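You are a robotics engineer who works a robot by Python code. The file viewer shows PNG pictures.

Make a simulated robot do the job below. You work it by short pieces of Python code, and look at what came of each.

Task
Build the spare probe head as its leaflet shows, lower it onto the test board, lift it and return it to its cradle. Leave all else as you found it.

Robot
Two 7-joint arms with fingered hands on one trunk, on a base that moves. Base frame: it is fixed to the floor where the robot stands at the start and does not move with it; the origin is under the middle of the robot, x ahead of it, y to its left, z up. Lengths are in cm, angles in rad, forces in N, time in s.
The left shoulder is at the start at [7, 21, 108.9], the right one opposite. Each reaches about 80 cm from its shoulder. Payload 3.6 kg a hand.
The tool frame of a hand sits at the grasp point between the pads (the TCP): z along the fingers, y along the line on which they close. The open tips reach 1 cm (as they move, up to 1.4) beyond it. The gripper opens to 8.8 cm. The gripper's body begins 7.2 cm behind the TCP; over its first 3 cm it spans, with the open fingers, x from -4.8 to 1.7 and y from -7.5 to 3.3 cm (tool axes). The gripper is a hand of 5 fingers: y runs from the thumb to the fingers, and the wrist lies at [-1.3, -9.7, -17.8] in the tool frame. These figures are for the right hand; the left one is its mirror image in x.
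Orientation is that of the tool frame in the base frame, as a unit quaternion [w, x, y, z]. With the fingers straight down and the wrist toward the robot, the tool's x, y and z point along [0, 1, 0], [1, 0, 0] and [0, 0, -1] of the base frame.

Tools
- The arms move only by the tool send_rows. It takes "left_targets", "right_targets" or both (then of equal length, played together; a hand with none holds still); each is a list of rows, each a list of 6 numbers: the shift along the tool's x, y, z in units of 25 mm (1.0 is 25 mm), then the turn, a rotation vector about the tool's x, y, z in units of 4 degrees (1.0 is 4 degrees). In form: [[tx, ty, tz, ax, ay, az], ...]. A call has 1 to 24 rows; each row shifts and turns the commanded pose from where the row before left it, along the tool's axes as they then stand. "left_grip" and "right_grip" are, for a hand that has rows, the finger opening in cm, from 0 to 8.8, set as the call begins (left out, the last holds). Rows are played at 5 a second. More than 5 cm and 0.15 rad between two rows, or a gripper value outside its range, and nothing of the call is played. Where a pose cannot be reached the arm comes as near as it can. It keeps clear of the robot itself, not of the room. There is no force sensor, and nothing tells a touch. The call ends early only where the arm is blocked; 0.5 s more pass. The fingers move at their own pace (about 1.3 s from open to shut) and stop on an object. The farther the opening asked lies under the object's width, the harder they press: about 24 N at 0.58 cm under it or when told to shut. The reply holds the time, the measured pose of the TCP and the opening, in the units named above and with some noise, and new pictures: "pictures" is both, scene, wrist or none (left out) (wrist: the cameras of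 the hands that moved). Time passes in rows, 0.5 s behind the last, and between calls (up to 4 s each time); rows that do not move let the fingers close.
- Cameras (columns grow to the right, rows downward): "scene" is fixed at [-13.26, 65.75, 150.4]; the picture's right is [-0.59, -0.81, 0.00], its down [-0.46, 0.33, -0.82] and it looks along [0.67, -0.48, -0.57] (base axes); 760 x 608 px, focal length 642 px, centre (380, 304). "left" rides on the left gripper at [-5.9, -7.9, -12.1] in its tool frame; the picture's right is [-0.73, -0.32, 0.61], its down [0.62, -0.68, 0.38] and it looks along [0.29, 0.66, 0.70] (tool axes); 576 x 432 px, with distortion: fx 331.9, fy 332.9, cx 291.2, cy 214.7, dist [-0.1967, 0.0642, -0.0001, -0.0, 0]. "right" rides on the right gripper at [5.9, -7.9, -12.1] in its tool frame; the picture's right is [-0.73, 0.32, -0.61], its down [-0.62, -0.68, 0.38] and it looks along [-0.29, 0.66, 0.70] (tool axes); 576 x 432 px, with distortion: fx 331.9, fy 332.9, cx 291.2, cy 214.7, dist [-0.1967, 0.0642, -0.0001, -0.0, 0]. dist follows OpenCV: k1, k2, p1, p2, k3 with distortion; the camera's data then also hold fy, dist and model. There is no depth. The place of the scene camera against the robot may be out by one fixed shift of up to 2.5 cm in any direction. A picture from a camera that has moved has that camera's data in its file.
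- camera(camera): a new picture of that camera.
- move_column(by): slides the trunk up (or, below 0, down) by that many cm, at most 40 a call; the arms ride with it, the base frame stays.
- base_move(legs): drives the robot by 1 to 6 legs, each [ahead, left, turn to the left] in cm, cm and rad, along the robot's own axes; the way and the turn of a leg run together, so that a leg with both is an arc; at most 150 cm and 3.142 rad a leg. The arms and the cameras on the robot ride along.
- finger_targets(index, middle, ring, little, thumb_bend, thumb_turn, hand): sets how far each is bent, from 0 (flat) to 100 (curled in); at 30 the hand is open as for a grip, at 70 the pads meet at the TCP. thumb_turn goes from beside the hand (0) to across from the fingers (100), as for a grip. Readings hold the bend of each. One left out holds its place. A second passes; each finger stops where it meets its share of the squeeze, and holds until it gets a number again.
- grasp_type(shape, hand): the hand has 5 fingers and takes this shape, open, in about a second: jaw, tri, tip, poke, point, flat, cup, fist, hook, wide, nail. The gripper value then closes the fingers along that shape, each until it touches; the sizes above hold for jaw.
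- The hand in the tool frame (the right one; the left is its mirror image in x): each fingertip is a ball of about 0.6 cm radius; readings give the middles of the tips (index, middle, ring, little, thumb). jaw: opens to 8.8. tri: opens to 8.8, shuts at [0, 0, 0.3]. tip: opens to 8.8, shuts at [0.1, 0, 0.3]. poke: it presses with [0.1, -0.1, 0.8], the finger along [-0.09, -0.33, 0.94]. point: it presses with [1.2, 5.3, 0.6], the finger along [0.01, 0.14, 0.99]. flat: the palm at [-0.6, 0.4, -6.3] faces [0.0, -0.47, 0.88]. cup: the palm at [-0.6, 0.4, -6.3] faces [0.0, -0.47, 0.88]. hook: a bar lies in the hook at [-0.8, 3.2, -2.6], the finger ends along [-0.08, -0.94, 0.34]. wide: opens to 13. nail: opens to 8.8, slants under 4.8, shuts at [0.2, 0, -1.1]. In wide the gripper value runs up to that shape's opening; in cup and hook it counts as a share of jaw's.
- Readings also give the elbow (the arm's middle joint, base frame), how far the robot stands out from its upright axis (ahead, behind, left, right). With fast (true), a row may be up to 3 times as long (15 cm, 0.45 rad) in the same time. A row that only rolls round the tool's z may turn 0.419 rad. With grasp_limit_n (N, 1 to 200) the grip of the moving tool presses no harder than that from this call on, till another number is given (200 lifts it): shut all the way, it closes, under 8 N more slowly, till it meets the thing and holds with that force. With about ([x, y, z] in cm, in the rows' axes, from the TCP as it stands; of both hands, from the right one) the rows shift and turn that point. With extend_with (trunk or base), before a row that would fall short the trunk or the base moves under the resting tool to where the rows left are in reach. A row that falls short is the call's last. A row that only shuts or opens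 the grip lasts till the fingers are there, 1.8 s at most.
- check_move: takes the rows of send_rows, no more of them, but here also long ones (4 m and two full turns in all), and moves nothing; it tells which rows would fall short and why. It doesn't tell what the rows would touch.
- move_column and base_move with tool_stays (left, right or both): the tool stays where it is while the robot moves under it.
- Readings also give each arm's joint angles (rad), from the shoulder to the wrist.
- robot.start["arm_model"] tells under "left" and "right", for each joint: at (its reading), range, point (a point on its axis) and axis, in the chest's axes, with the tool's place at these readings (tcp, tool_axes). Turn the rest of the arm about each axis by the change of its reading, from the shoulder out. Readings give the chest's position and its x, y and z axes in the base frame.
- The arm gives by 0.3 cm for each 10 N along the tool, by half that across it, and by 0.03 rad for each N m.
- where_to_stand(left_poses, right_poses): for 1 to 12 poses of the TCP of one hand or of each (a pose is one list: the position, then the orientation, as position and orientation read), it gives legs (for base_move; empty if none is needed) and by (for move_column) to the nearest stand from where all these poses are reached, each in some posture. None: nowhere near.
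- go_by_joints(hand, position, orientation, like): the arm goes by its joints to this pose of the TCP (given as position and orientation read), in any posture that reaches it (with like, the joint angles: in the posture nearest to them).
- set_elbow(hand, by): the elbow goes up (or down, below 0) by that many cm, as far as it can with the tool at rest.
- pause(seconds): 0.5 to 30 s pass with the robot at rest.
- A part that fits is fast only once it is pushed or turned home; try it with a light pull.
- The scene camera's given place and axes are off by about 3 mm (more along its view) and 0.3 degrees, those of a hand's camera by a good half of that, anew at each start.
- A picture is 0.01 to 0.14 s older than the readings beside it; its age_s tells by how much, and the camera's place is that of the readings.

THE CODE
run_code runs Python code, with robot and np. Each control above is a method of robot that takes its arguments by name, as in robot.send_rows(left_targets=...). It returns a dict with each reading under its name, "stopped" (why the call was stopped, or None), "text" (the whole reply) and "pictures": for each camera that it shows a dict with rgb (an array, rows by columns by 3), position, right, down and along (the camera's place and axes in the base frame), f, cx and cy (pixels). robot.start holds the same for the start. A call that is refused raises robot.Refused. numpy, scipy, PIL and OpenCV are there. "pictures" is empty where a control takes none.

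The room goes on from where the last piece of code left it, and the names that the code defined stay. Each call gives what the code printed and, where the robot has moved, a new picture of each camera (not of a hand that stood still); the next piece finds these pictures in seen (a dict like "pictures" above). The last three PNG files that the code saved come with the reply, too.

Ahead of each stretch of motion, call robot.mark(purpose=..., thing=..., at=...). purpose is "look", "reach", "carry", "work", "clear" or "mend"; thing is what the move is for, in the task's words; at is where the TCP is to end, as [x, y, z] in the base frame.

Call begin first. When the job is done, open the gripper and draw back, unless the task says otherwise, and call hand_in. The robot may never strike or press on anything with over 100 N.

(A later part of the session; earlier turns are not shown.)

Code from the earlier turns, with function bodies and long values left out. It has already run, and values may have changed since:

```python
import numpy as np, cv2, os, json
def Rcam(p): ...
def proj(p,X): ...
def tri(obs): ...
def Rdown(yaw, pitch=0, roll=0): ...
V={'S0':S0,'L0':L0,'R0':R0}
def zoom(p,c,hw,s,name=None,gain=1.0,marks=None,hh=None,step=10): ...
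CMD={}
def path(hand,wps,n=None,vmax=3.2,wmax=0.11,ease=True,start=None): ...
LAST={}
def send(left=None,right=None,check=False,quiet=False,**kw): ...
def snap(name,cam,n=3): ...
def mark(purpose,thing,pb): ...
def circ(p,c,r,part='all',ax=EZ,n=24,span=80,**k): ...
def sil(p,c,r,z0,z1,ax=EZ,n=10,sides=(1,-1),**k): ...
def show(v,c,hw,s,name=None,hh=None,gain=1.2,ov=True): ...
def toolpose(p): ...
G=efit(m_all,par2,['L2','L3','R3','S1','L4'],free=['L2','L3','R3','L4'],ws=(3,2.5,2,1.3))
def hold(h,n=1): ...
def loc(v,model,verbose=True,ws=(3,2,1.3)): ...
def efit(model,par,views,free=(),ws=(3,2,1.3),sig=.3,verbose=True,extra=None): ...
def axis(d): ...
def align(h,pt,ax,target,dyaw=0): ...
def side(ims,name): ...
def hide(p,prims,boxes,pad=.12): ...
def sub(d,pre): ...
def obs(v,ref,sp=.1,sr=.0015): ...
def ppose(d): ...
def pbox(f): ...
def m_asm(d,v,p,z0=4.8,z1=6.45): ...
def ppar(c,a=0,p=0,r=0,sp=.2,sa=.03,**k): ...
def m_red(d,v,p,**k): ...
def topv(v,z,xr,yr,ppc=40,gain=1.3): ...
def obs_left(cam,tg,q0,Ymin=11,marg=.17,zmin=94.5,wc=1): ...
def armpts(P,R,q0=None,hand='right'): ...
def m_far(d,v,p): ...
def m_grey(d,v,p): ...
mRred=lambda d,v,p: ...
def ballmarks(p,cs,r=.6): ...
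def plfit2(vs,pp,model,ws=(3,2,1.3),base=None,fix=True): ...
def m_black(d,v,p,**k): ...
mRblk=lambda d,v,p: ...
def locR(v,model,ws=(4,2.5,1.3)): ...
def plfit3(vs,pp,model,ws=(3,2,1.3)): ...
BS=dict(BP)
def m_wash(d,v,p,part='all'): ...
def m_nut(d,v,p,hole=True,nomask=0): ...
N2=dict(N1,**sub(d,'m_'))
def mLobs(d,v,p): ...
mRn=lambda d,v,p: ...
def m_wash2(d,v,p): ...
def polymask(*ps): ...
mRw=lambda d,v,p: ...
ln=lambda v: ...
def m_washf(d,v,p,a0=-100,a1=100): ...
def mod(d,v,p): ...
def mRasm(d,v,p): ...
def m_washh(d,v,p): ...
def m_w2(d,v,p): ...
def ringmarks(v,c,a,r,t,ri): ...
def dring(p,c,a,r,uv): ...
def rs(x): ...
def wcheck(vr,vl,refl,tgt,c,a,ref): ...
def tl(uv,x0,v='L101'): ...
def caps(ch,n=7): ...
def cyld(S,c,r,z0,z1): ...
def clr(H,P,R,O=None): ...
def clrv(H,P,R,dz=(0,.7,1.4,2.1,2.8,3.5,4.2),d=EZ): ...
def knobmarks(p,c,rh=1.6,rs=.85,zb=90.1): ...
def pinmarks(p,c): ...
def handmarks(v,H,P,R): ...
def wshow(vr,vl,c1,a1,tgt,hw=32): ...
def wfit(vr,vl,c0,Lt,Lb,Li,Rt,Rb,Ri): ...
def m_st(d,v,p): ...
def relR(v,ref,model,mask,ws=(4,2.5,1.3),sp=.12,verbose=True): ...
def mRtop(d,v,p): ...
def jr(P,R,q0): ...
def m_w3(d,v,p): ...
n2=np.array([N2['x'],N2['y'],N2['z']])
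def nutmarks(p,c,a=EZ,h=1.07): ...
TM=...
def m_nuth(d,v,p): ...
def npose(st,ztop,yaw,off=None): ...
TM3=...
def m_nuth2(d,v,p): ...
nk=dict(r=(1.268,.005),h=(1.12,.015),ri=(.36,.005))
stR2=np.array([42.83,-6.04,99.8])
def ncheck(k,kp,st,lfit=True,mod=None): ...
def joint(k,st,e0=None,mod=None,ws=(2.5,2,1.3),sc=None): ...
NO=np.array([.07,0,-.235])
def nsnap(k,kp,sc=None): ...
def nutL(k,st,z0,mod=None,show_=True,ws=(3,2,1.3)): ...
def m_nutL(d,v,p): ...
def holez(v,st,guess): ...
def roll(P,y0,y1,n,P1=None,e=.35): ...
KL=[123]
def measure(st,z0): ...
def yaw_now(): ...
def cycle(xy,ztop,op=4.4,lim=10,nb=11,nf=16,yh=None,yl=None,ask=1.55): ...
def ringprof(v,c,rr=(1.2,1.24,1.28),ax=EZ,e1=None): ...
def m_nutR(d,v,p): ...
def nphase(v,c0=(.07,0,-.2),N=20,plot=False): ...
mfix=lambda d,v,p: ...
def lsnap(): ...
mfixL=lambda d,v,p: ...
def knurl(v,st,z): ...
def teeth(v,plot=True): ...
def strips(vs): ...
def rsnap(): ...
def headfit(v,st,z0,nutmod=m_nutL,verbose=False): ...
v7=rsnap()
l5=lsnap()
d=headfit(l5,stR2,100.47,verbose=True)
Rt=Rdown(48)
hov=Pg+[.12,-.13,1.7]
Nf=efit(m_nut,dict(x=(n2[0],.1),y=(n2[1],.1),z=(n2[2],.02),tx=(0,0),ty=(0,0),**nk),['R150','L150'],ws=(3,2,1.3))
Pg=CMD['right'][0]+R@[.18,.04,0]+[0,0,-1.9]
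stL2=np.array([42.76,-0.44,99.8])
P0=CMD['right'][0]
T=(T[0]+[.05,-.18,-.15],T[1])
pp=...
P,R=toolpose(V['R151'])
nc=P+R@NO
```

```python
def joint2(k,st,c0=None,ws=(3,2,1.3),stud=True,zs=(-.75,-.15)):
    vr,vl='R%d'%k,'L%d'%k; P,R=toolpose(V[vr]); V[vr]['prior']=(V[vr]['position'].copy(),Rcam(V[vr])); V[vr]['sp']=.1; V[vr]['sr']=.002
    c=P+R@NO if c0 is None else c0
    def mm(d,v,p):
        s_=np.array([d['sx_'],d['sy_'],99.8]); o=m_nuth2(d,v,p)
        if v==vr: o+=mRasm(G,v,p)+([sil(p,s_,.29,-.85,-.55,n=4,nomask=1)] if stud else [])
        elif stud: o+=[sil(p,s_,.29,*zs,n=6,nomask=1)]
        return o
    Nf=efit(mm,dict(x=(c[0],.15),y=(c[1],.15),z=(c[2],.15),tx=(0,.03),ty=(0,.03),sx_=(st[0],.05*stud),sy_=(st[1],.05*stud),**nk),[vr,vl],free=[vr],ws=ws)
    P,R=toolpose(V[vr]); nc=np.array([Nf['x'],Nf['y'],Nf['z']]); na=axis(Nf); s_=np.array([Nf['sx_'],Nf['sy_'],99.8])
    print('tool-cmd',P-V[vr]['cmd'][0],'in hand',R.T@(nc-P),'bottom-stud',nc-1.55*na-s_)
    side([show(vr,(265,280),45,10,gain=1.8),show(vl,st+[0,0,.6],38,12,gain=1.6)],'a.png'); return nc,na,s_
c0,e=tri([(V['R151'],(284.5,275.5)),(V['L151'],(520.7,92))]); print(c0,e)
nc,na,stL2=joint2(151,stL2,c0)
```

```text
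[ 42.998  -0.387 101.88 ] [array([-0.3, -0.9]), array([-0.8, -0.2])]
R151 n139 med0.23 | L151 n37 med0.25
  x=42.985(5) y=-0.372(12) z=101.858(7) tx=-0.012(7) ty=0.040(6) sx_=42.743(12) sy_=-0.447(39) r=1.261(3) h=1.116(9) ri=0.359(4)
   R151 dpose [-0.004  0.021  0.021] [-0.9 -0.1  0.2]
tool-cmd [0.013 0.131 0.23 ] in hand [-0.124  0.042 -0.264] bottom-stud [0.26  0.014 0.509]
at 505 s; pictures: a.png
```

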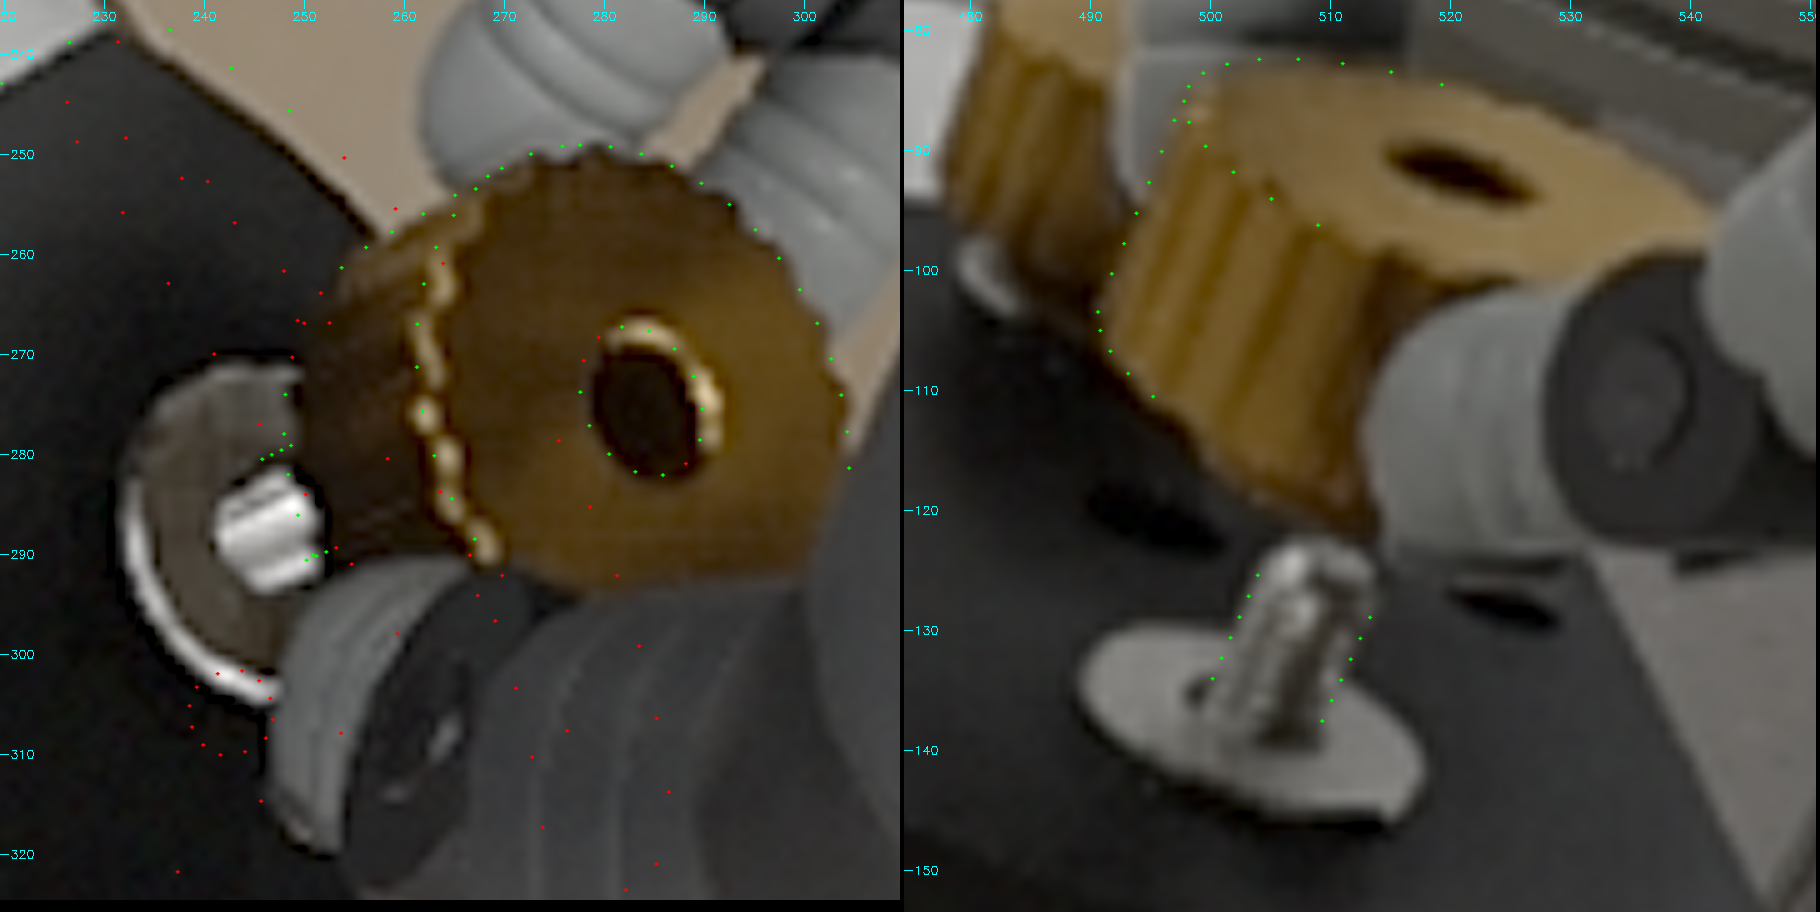

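```python
def m_head(d,v,p,holes=True):
    B=dict(BS); B.update(sub(d,'b_')); c,R=ppose(B)
    o=m_black(B,v,p,holes=False)
    return o
def joint3(k,st,c0,ws=(5,3,2,1.3),stud=True,zs=(-.75,-.15)):
    vr,vl='R%d'%k,'L%d'%k; V[vr]['prior']=(V[vr]['position'].copy(),Rcam(V[vr])); V[vr]['sp']=.15; V[vr]['sr']=.003
    V[vl]['prior']=(V[vl]['position'].copy(),Rcam(V[vl])); V[vl]['sp']=.05; V[vl]['sr']=.0015
    def mm(d,v,p):
        s_=np.array([d['sx_'],d['sy_'],99.8]); o=m_nuth2(d,v,p)+mfix(G,v,p)
        N=dict(x=d['n_x'],y=d['n_y'],z=d['n_z'],tx=0,ty=0,r=1.268,h=1.12,ri=.36); cn=np.array([N['x'],N['y'],N['z']])
        if v==vr: o+=m_head(d,v,p)+[circ(p,cn,1.268,n=24),circ(p,cn,.36,n=8,wt=.5)]+([sil(p,s_,.29,-.85,-.55,n=4,nomask=1)] if stud else [])
        else:
            o+=hide(p,m_head(d,v,p),[(np.array([d['x'],d['y'],d['z']-.7]),np.eye(3),(1.2,1.2,.8)),(cn-[0,0,.7],np.eye(3),(1.2,1.2,.8))])+[sil(p,cn,1.268,-1,-.15,n=5,sides=(-1,),nomask=1),circ(p,cn,1.268,(215,270),n=5,nomask=1)]
            if stud: o+=[sil(p,s_,.29,*zs,n=6,nomask=1)]
        return o
    par=dict(x=(c0[0],.15),y=(c0[1],.15),z=(c0[2],.15),tx=(0,.03),ty=(0,.03),sx_=(st[0],.05*stud),sy_=(st[1],.08*stud),n_x=(42.8,.05),n_y=(-6.08,.08),n_z=(100.5,.03),**nk)
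    par.update({'b_'+k:x for k,x in ppar([BS['x'],-3.2,BS['z']],a=BS['a'],sp=.1,sa=.02).items()}); par['b_z']=(98.72,.02); par['b_p']=(0,.003); par['b_r']=(.005,.004)
    Nf=efit(mm,par,[vr,vl],free=[vr,vl],ws=ws,extra=lambda d:[(d['sy_']-d['n_y']-5.6)/.02])
    P,R=toolpose(V[vr]); nc=np.array([Nf['x'],Nf['y'],Nf['z']]); na=axis(Nf); s_=np.array([Nf['sx_'],Nf['sy_'],99.8])
    print('tool-cmd',P-V[vr]['cmd'][0],'in hand',R.T@(nc-P),'bottom-stud',nc-1.55*na-s_)
    side([show(vr,(205,320),110,4.2,gain=1.8),show(vl,st+[0,0,.6],58,8,gain=1.6)],'a.png'); return nc,na,s_,Nf
nc,na,stL2,Nf=joint3(151,np.array([42.75,-.5,99.8]),c0)
```

```text
R151 n214 med0.25 | L151 n214 med0.13
  x=43.016(13) y=-0.386(17) z=101.924(14) tx=0.020(7) ty=0.037(6) sx_=42.769(13) sy_=-0.489(24) n_x=42.848(12) n_y=-6.096(16) n_z=100.477(16) r=1.269(3) h=1.124(9) ri=0.354(4) b_x=42.844(10) b_y=-3.276(11) b_z=98.685(12) b_a=0.013(2) b_p=0.002(2) b_r=0.007(2)
   R151 dpose [-0.031  0.072  0.021] [-2.9 -1.2  0.5]
   L151 dpose [ 0.019 -0.064  0.113] [4.3 0.7 0.6]
tool-cmd [-0.009  0.168  0.225] in hand [-0.151 -0.027 -0.334] bottom-stud [0.216 0.046 0.575]
at 505 s; pictures: a.png
```

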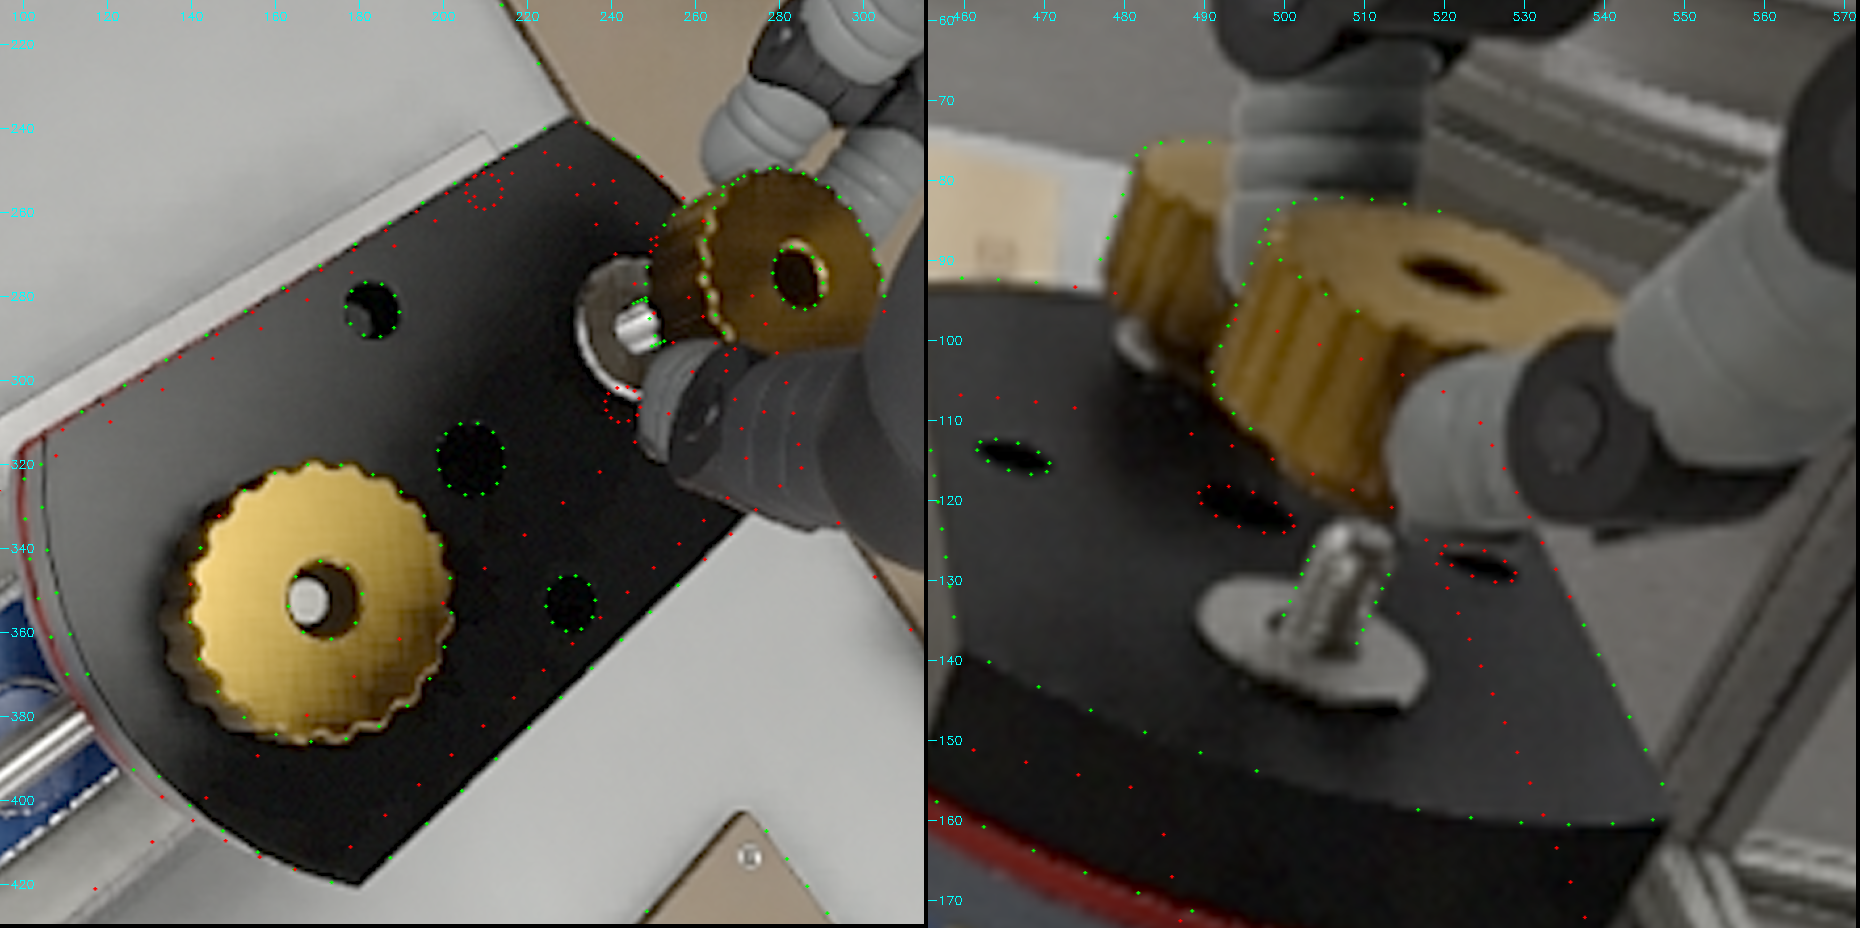

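```python
BS.update(x=Nf['b_x'],y=Nf['b_y'],z=98.70,a=Nf['b_a'])
P,R=toolpose(V['R151']); NO=R.T@(nc-P); stL2=np.array([42.77,-.51,99.8])
ah=np.array([.005,.028,1]); ah/=np.linalg.norm(ah)
T=align('right',nc-1.55*ah,ah,stL2+[0.02,0,.15]); print(T[0]-CMD['right'][0])
send(right=path('right',[T],n=2,ease=False)+[T])
P,R=nsnap(152,151); KL.append(152)
nc,na,s_,Nf=joint3(152,stL2,P+R@NO,ws=(4,2.5,1.3),zs=(-.8,-.45))
```

```text
[-0.223 -0.109 -0.43 ]
right cmd [ 42.651  -0.7   100.935] err [0.021 0.009 0.255] rot mrad [-4. -3. -1.] w 1.96 mg 0.35 j6 chest z 125.15
tool-cmd [0.073 0.145 0.228]
R152 n189 med0.22 | L152 n204 med0.13
  x=42.830(13) y=-0.525(17) z=101.555(14) tx=0.019(7) ty=0.003(6) sx_=42.767(13) sy_=-0.467(23) n_x=42.860(13) n_y=-6.065(15) n_z=100.489(16) r=1.271(3) h=1.123(9) ri=0.352(4) b_x=42.857(11) b_y=-3.273(11) b_z=98.694(12) b_a=0.016(1) b_p=0.001(2) b_r=0.010(2)
   R152 dpose [-0.071  0.01   0.101] [-2.  -2.8 -0.3]
   L152 dpose [ 0.01  -0.013  0.03 ] [1.1 0.5 0.4]
tool-cmd [0.038 0.13  0.315] in hand [-0.151 -0.012 -0.303] bottom-stud [ 0.033 -0.063  0.205]
at 506 s; pictures: scene, right, a.png
```

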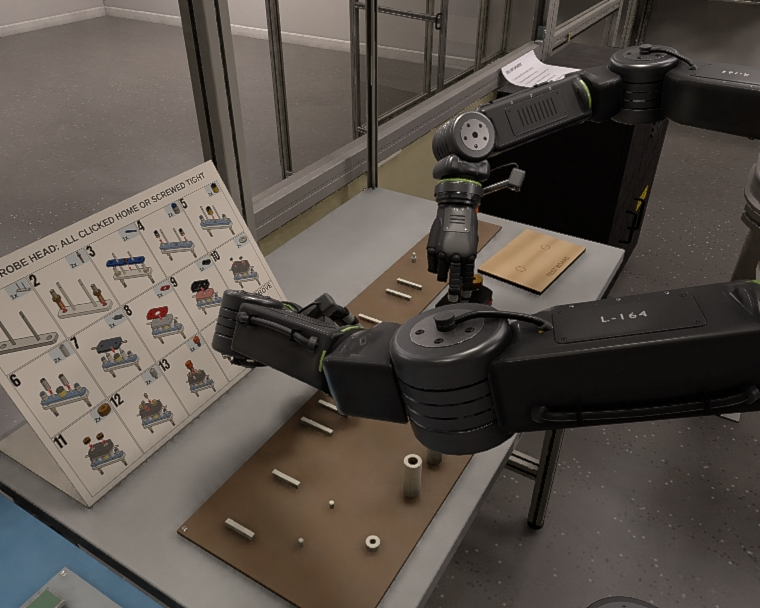

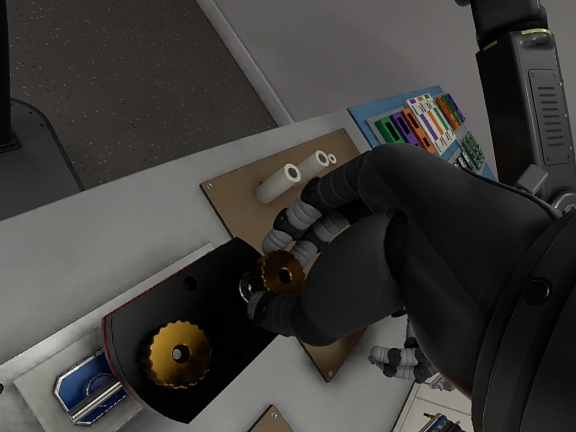

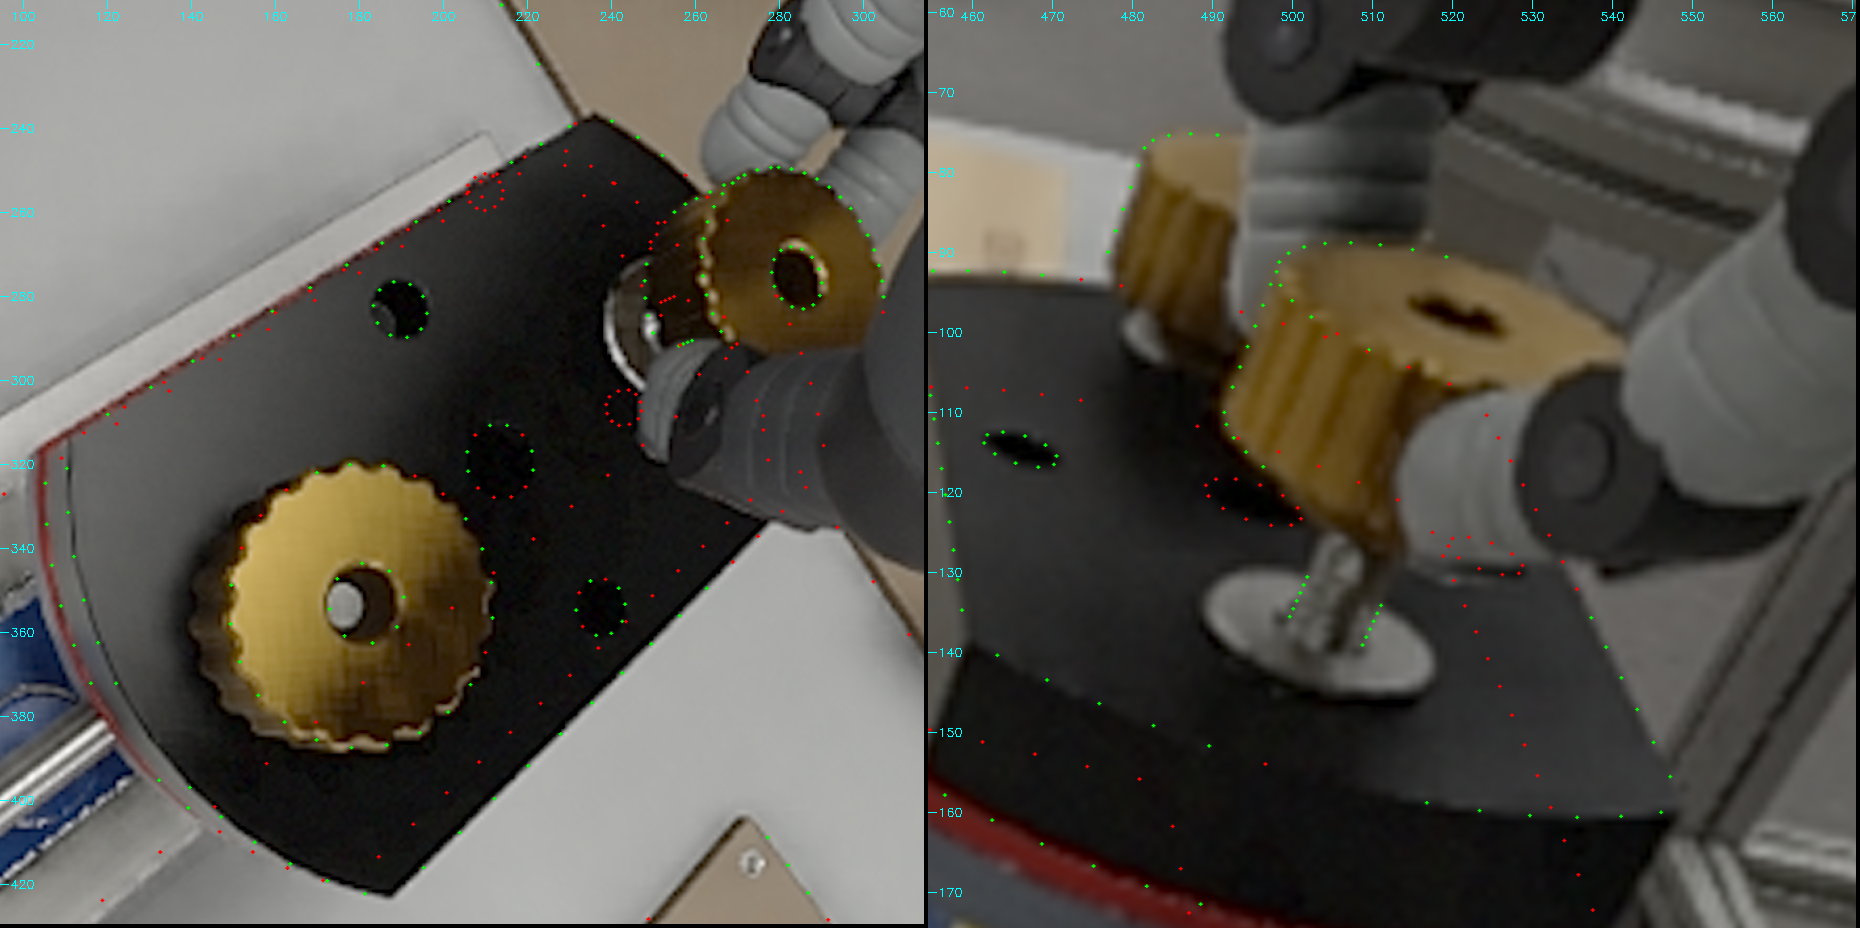

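```python
P0,Rc=CMD['right']
T1=(P0+[-.03,.04,-.1],Rc); T2=(P0+[-.03,.04,-.84],Rc)
send(right=[T1]+path('right',[T2],n=4,ease=False,start=T1)); print(LAST['right_fingertips'])
P,R=nsnap(153,152); KL.append(153); print(P+R@NO)
print(holez('L152',stL2,(521,98)),holez('L153',stL2,(517,108)))
side([show('R153',(268,278),45,10,gain=1.6,ov=False),show('L153',stL2+[0,0,.3],40,11,gain=1.6,ov=False)],'a.png')
```

```text
right cmd [ 42.621  -0.66  100.095] err [ 0.04  -0.005  0.425] rot mrad [ 0. -3. -3.] w 1.97 mg 0.36 j6 chest z 125.13
[[0.67, 1.41, 0.25], [-0.78, 1.67, 0.19], [-2.13, -0.29, -5.48], [-3.13, -0.44, -5.87], [-0.04, -1.6, 0.17]]
tool-cmd [0.024 0.126 0.458]
[ 42.793  -0.507 100.888]
(array([520.57,  97.99]), array([ 42.826,  -0.51 , 101.571])) (array([517.07, 108.17]), array([ 42.75 ,  -0.51 , 100.952]))
at 507 s; pictures: scene, right, a.png
```

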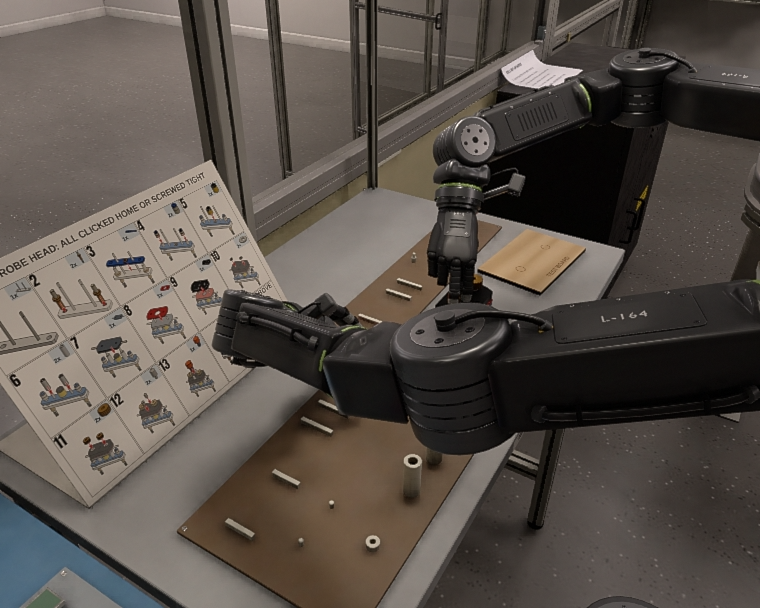

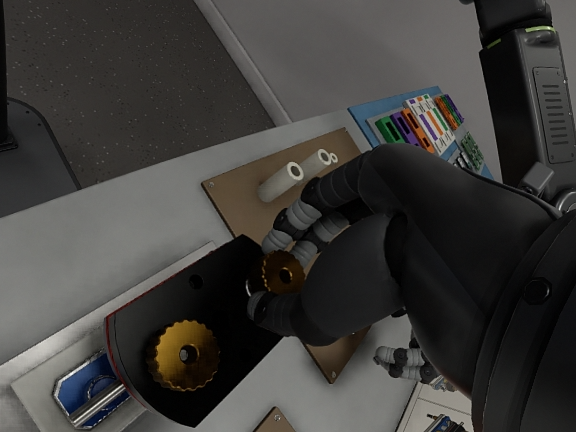

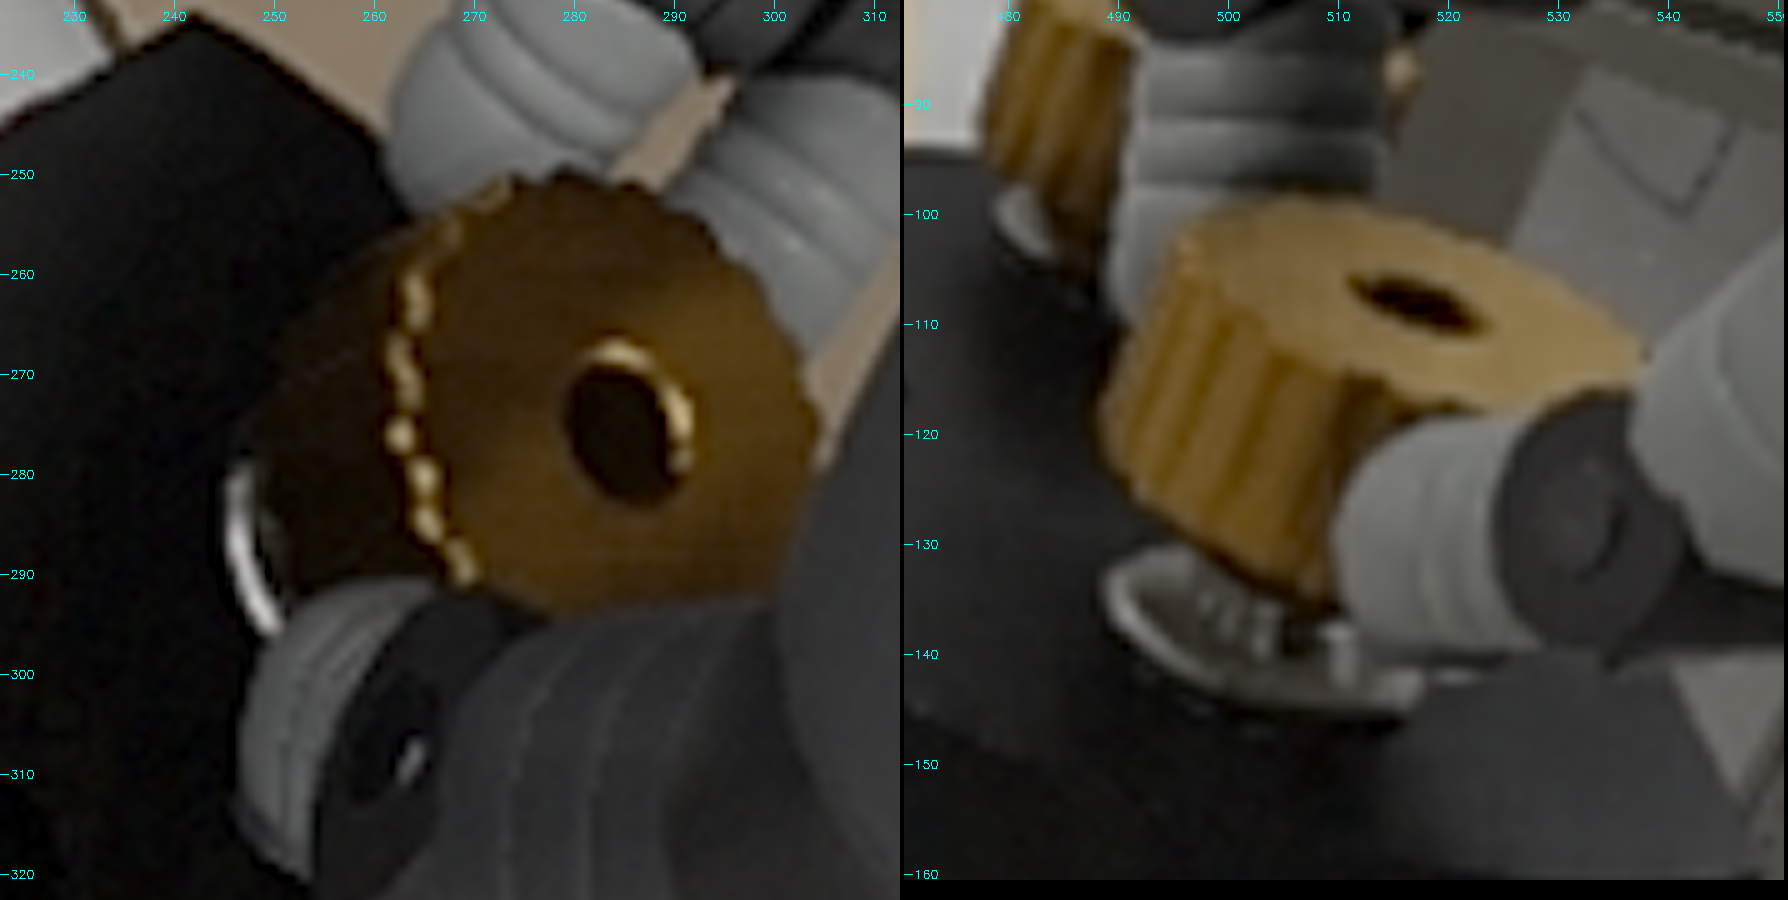

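```python
Pc0=CMD['right'][0].copy(); off=np.array([-.15,-.01,0]); R0_=Rdown(114)
u=np.arange(1,20)/19; u=.7*u+.3*(3*u*u-2*u**3); rows=[(Pc0+[0,0,.03],R0_)]
for t in u:
    R_=Rdown(114-140*t); rows.append((Pc0+[0,0,.03]+R0_@off-R_@off+t*np.array([.13,.03,0]),R_))
mark('work','thumb nut',rows[-1][0])
send(right=rows); print(LAST['right_fingertips'])
zt,x_=measure(stL2,100.87); print(zt,x_)
xy=np.array([42.77+.13,-.5-.15])
r=cycle(xy,zt,op=4.3)
zt,x_=measure(stL2,zt-.04); print(zt,x_)
side([show('L%d'%k,stL2+[0,0,.3],40,10,gain=1.6) for k in KL[-2:]],'a.png')
```

```text
right cmd [ 42.966  -0.448 100.125] err [-0.06   0.244  0.435] rot mrad [3. 3. 3.] w 1.94 mg 0.11 j6 chest z 124.86
[[0.58, 1.41, 0.3], [-0.64, 1.58, 0.14], [-2.13, -0.29, -5.48], [-3.13, -0.44, -5.87], [-0.11, -1.61, 0.21]]
100.91360702411585 42.72092790358268
right cmd [ 42.9    -0.65  100.544] err [0.062 0.163 0.156] rot mrad [ 5. -2. -0.] w 1.95 mg 0.07 j6 chest z 124.97
100.88573718775136 42.746663855871795
at 521 s; pictures: scene, right, a.png
```

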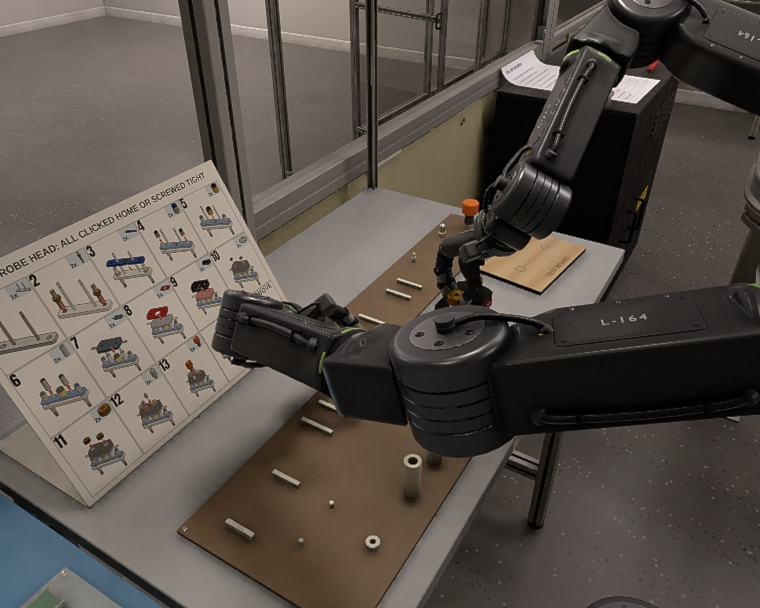

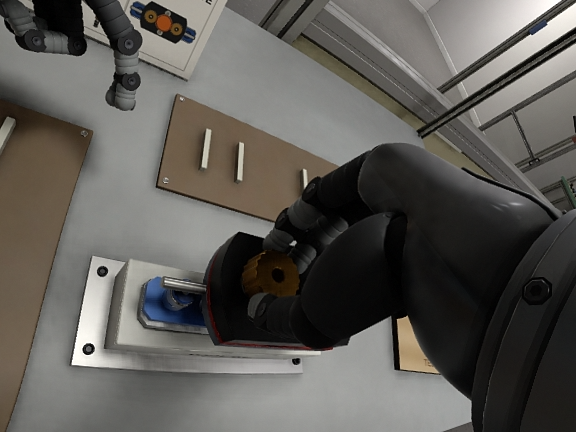

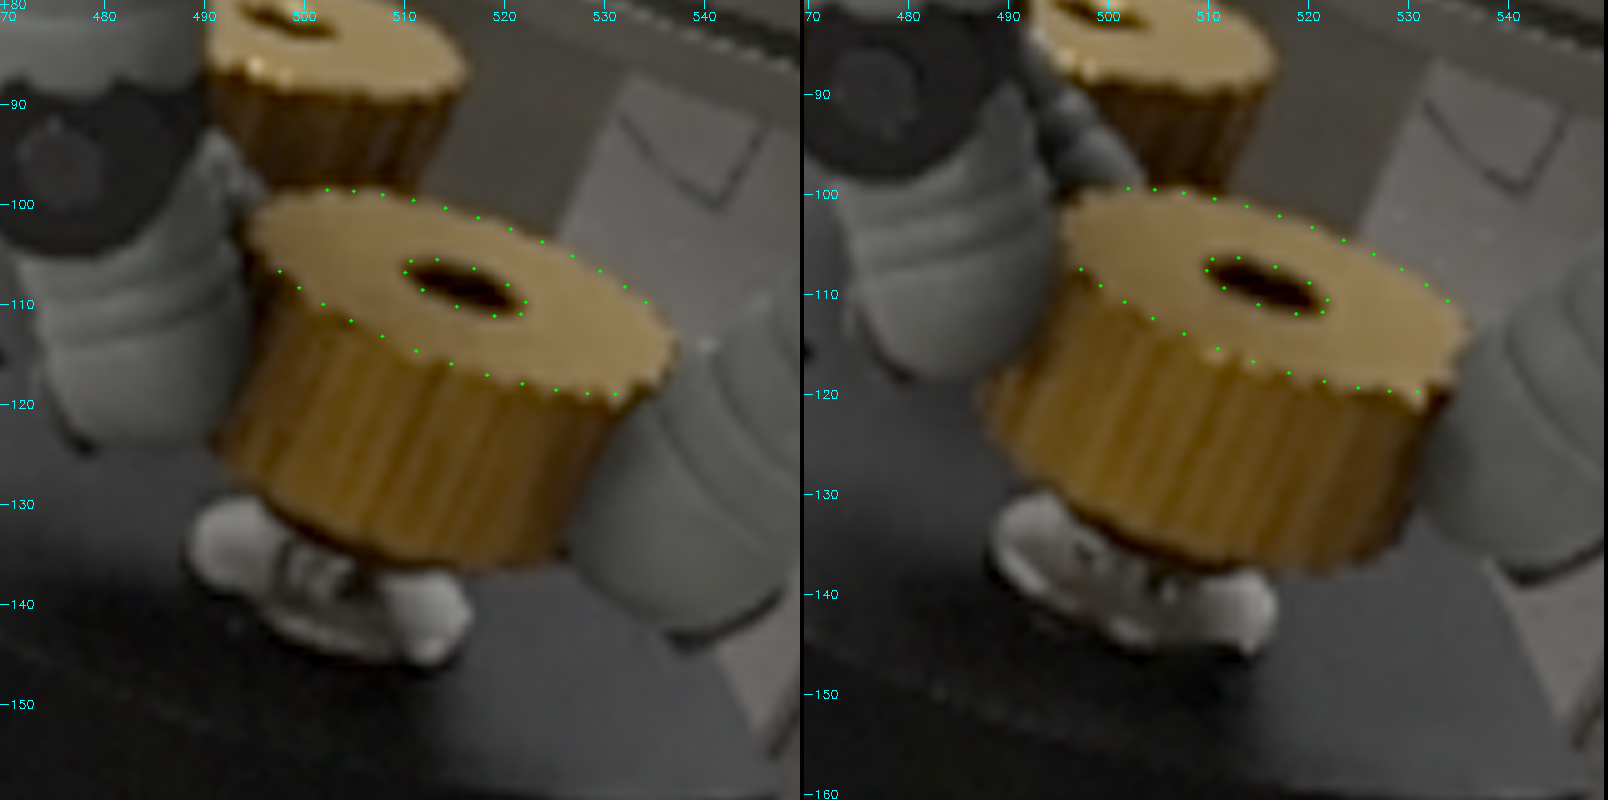

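```python
for i in range(7):
    r=cycle(xy,zt-.15,op=4.3)
    if r['stopped'] or not 1.75<LAST['right_gripper_width']<2.35: break
    z_,x_=measure(stL2,zt-.04); print(i,round(z_,3),round(x_,2),LAST['time'],LAST['right_fingertips'][4])
    dz=zt-z_; zt=z_
    if dz<.012 or abs(x_-42.75)>.2: break
side([show('L%d'%k,stL2+[0,0,.3],40,8,gain=1.6) for k in KL[-3:]],'a.png')
```

```text
right cmd [ 42.9    -0.65  100.366] err [-0.011  0.171  0.354] rot mrad [2. 7. 3.] w 2.25 mg 0.09 j6 chest z 124.43
0 100.844 42.74 529.6 [0.02, -1.75, 0.26]
right cmd [ 42.9    -0.65  100.324] err [-0.101  0.241  0.136] rot mrad [2. 1. 3.] w 2.2 mg 0.09 j6 chest z 124.48
1 100.797 42.76 538.5 [0.03, -1.56, 0.18]
right cmd [ 42.9    -0.65  100.277] err [0.122 0.126 0.203] rot mrad [2. 5. 6.] w 2.13 mg 0.09 j6 chest z 124.42
2 100.744 42.75 547.3 [0.11, -1.54, 0.17]
right cmd [ 42.9    -0.65  100.224] err [-0.015  0.108  0.166] rot mrad [1. 3. 1.] w 2.01 mg 0.09 j6 chest z 124.39
3 100.7 42.73 556.1 [0.02, -1.7, 0.25]
right cmd [ 42.9   -0.65 100.18] err [0.014 0.204 0.14 ] rot mrad [-1.  4.  1.] w 2.09 mg 0.09 j6 chest z 124.42
4 100.664 42.77 565.0 [0.06, -1.59, 0.21]
right cmd [ 42.9    -0.65  100.144] err [0.093 0.03  0.116] rot mrad [ 4. -0.  8.] w 2.03 mg 0.08 j6 chest z 124.55
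5 100.628 42.77 573.8 [-0.04, -1.58, 0.16]
right cmd [ 42.9    -0.65  100.108] err [-0.013  0.139  0.082] rot mrad [2. 1. 8.] w 2.18 mg 0.09 j6 chest z 124.33
6 100.576 42.76 582.6 [-0.07, -1.64, 0.21]
at 583 s; pictures: scene, right, a.png
```

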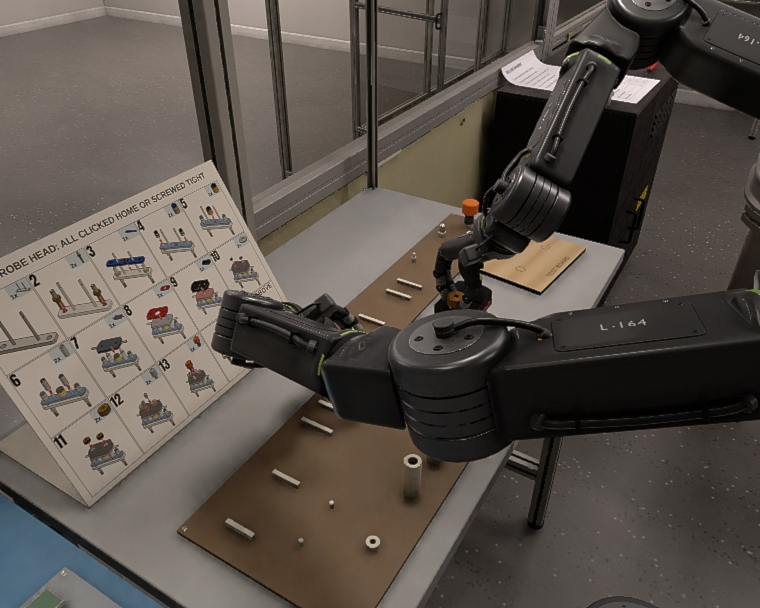

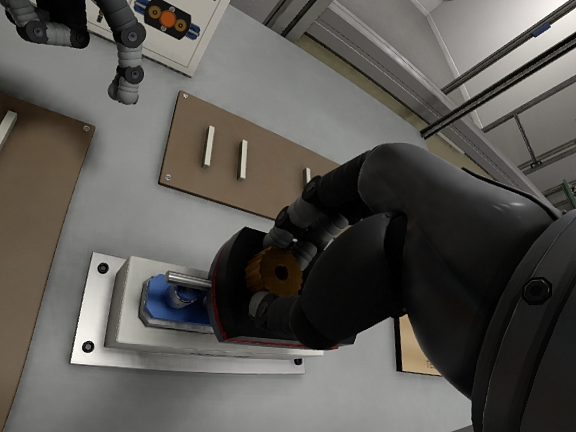

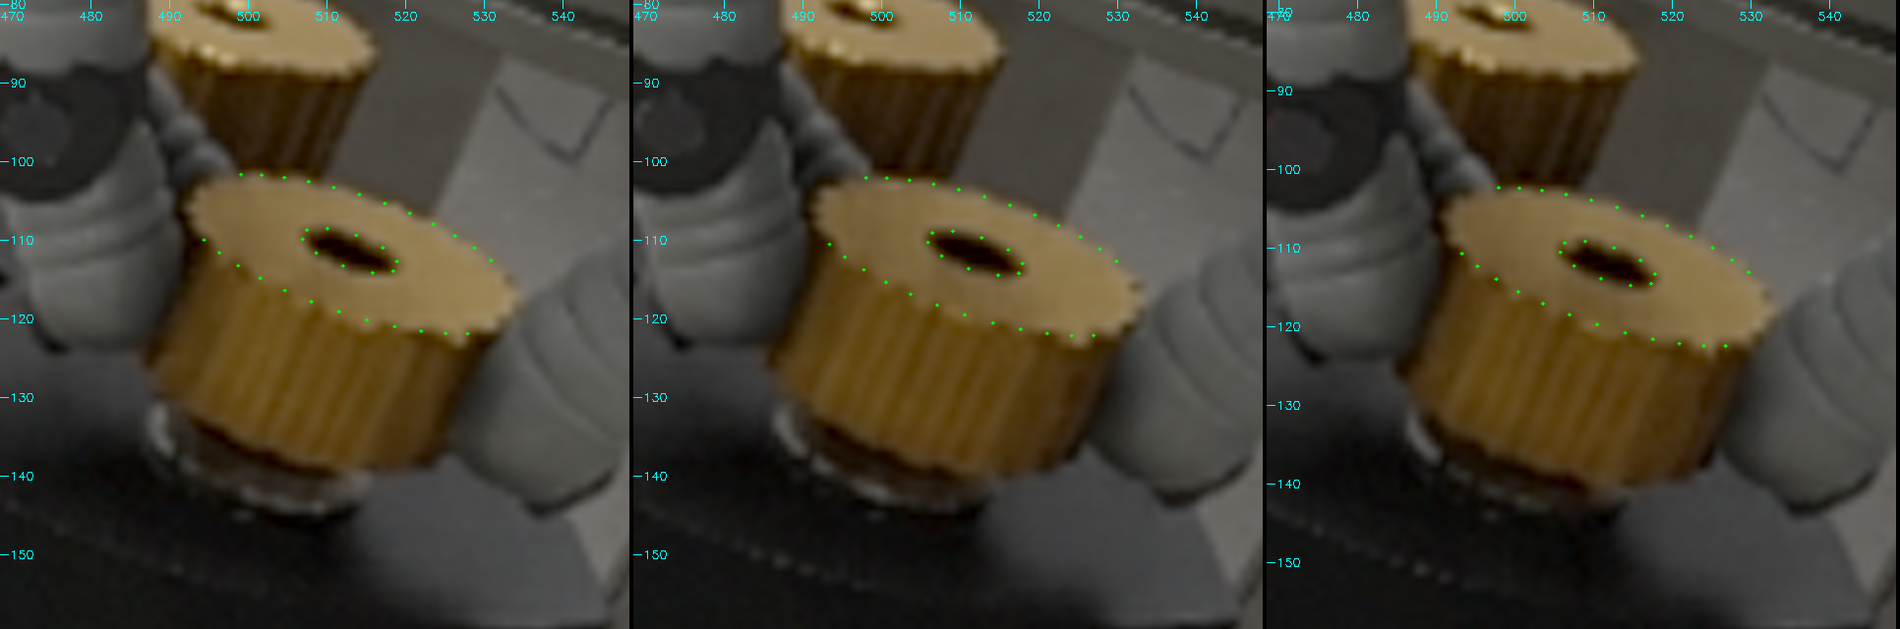

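```python
for i in range(2):
    r=cycle(xy,zt-.15,op=4.3)
    if r['stopped'] or not 1.7<LAST['right_gripper_width']<2.4: break
    z_,x_=measure(stL2,zt-.03); print(i,round(z_,3),round(x_,2),LAST['time'],LAST['right_fingertips'])
    dz=zt-z_; zt=z_
    if dz<.025 or abs(x_-42.75)>.2: break
side([show('L%d'%k,stL2+[0,0,.1],40,8,gain=1.8) for k in KL[-3:]],'a.png')
```

```text
right cmd [ 42.9    -0.65  100.056] err [-0.094  0.152  0.224] rot mrad [4. 1. 6.] w 2.05 mg 0.08 j6 chest z 124.49
0 100.529 42.73 591.6 [[0.73, 1.58, 0.33], [-0.75, 1.49, 0.15], [-2.11, -0.29, -5.44], [-3.12, -0.45, -5.86], [-0.03, -1.62, 0.19]]
right cmd [ 42.9    -0.65  100.009] err [0.036 0.152 0.121] rot mrad [-2. -1. 14.] w 2.01 mg 0.09 j6 chest z 124.43
1 100.505 42.72 600.5 [[0.7, 1.5, 0.28], [-0.75, 1.47, 0.32], [-2.05, -0.21, -5.53], [-3.06, -0.38, -6.07], [-0.2, -1.66, 0.24]]
at 601 s; pictures: scene, a.png
```

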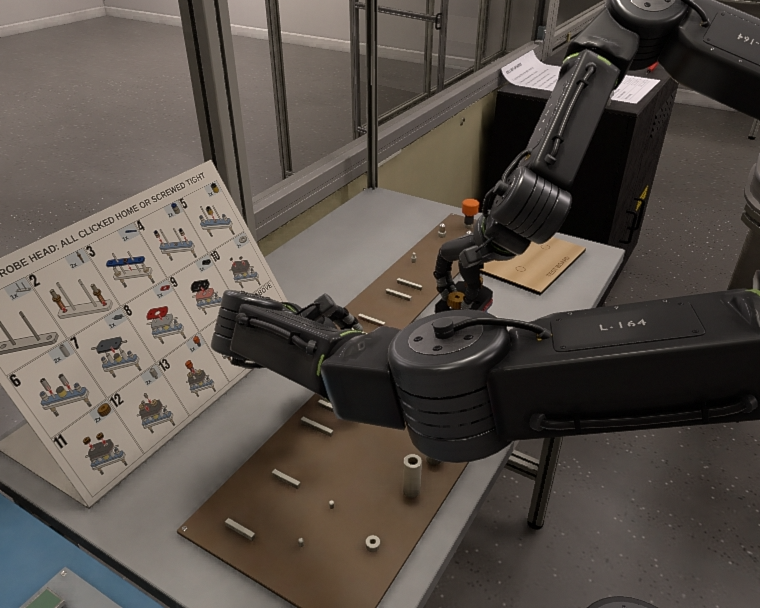

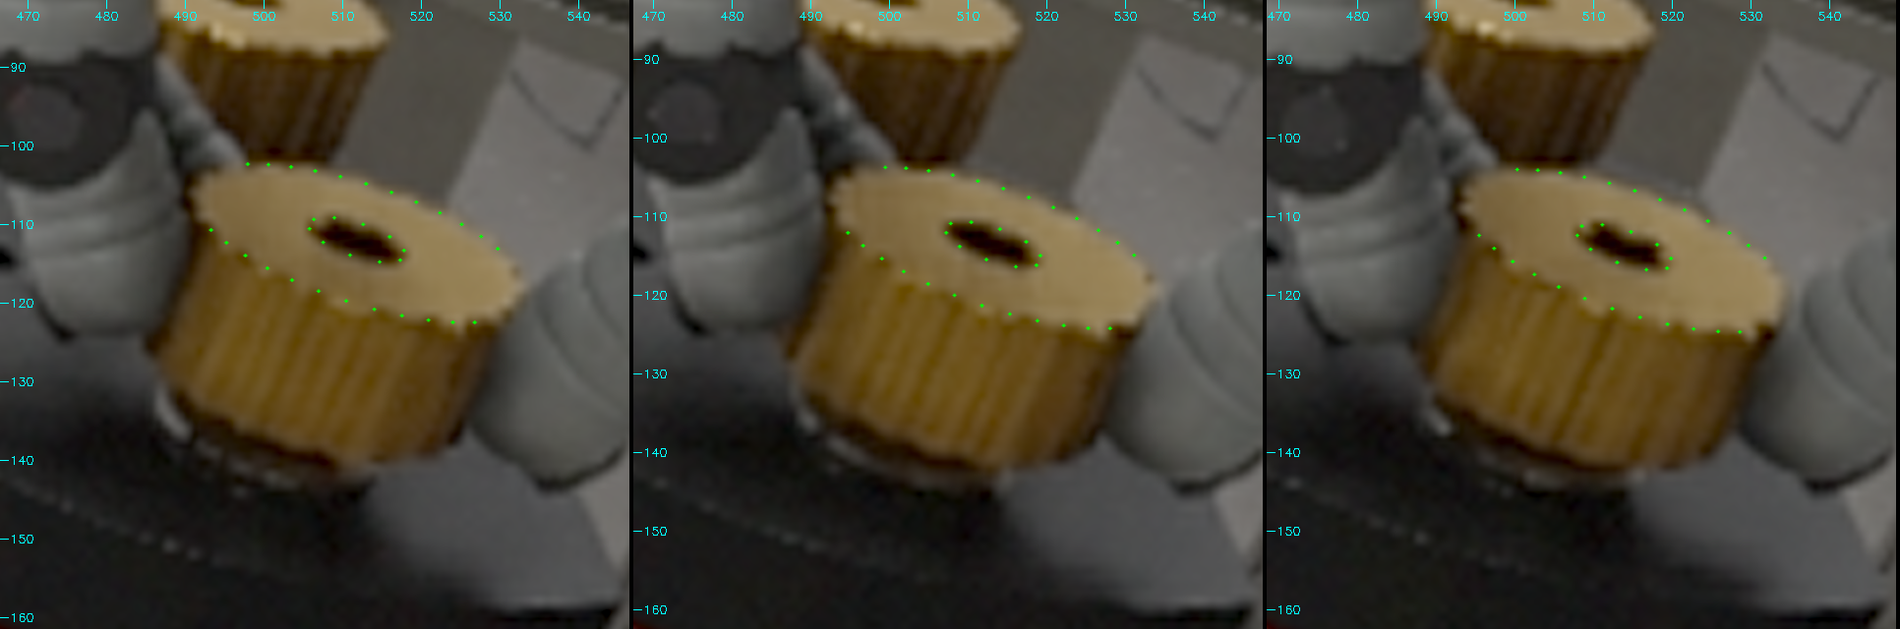

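```python
def finish(xy,st,y0=40,lim=13,first=True):
    Pc=np.r_[xy,100.02]
    if first: send(right=hold('right',1)+[(Pc,CMD['right'][1])]+roll(Pc,yaw_now(),y0,6),right_grip=4.1,quiet=True)
    send(right=hold('right',2),right_grip=1.6,grasp_limit_n=lim); print(LAST['right_fingertips']); vs=[rsnap()]
    for a,b,n in ((y0,y0-25,3),(y0-25,y0-50,3),(y0-50,y0-56,1)):
        send(right=roll(Pc,a,b,n)); ft=LAST['right_fingertips']; print(ft[0],ft[1],ft[4]); vs.append(rsnap())
        if abs(ft[4][0])>.45 or LAST['right_gripper_width']<1.7: print('grip drifting'); break
    print(measure(st,100.5)); strips(vs)
finish(xy,stL2)
side([show('L%d'%k,stL2+[0,0,.1],40,10,gain=1.8) for k in KL[-2:]],'b.png')
```

```text
right cmd [ 42.9   -0.65 100.02] err [0.034 0.044 0.12 ] rot mrad [ 1. -6.  4.] w 2.0 mg 0.36 j3 chest z 124.35
[[0.79, 1.47, 0.29], [-0.84, 1.46, 0.26], [-2.09, -0.6, -5.19], [-2.99, -0.74, -5.7], [0.03, -1.67, 0.18]]
right cmd [ 42.9   -0.65 100.02] err [0.089 0.411 0.22 ] rot mrad [ 1. -2.  6.] w 1.93 mg 0.42 j6 chest z 124.43
[0.89, 1.41, 0.26] [-0.74, 1.55, 0.29] [-0.48, -1.54, 0.17]
grip drifting
(np.float64(100.50364376533206), np.float64(42.7559580125852))
at 607 s; pictures: scene, right, a.png, b.png
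```

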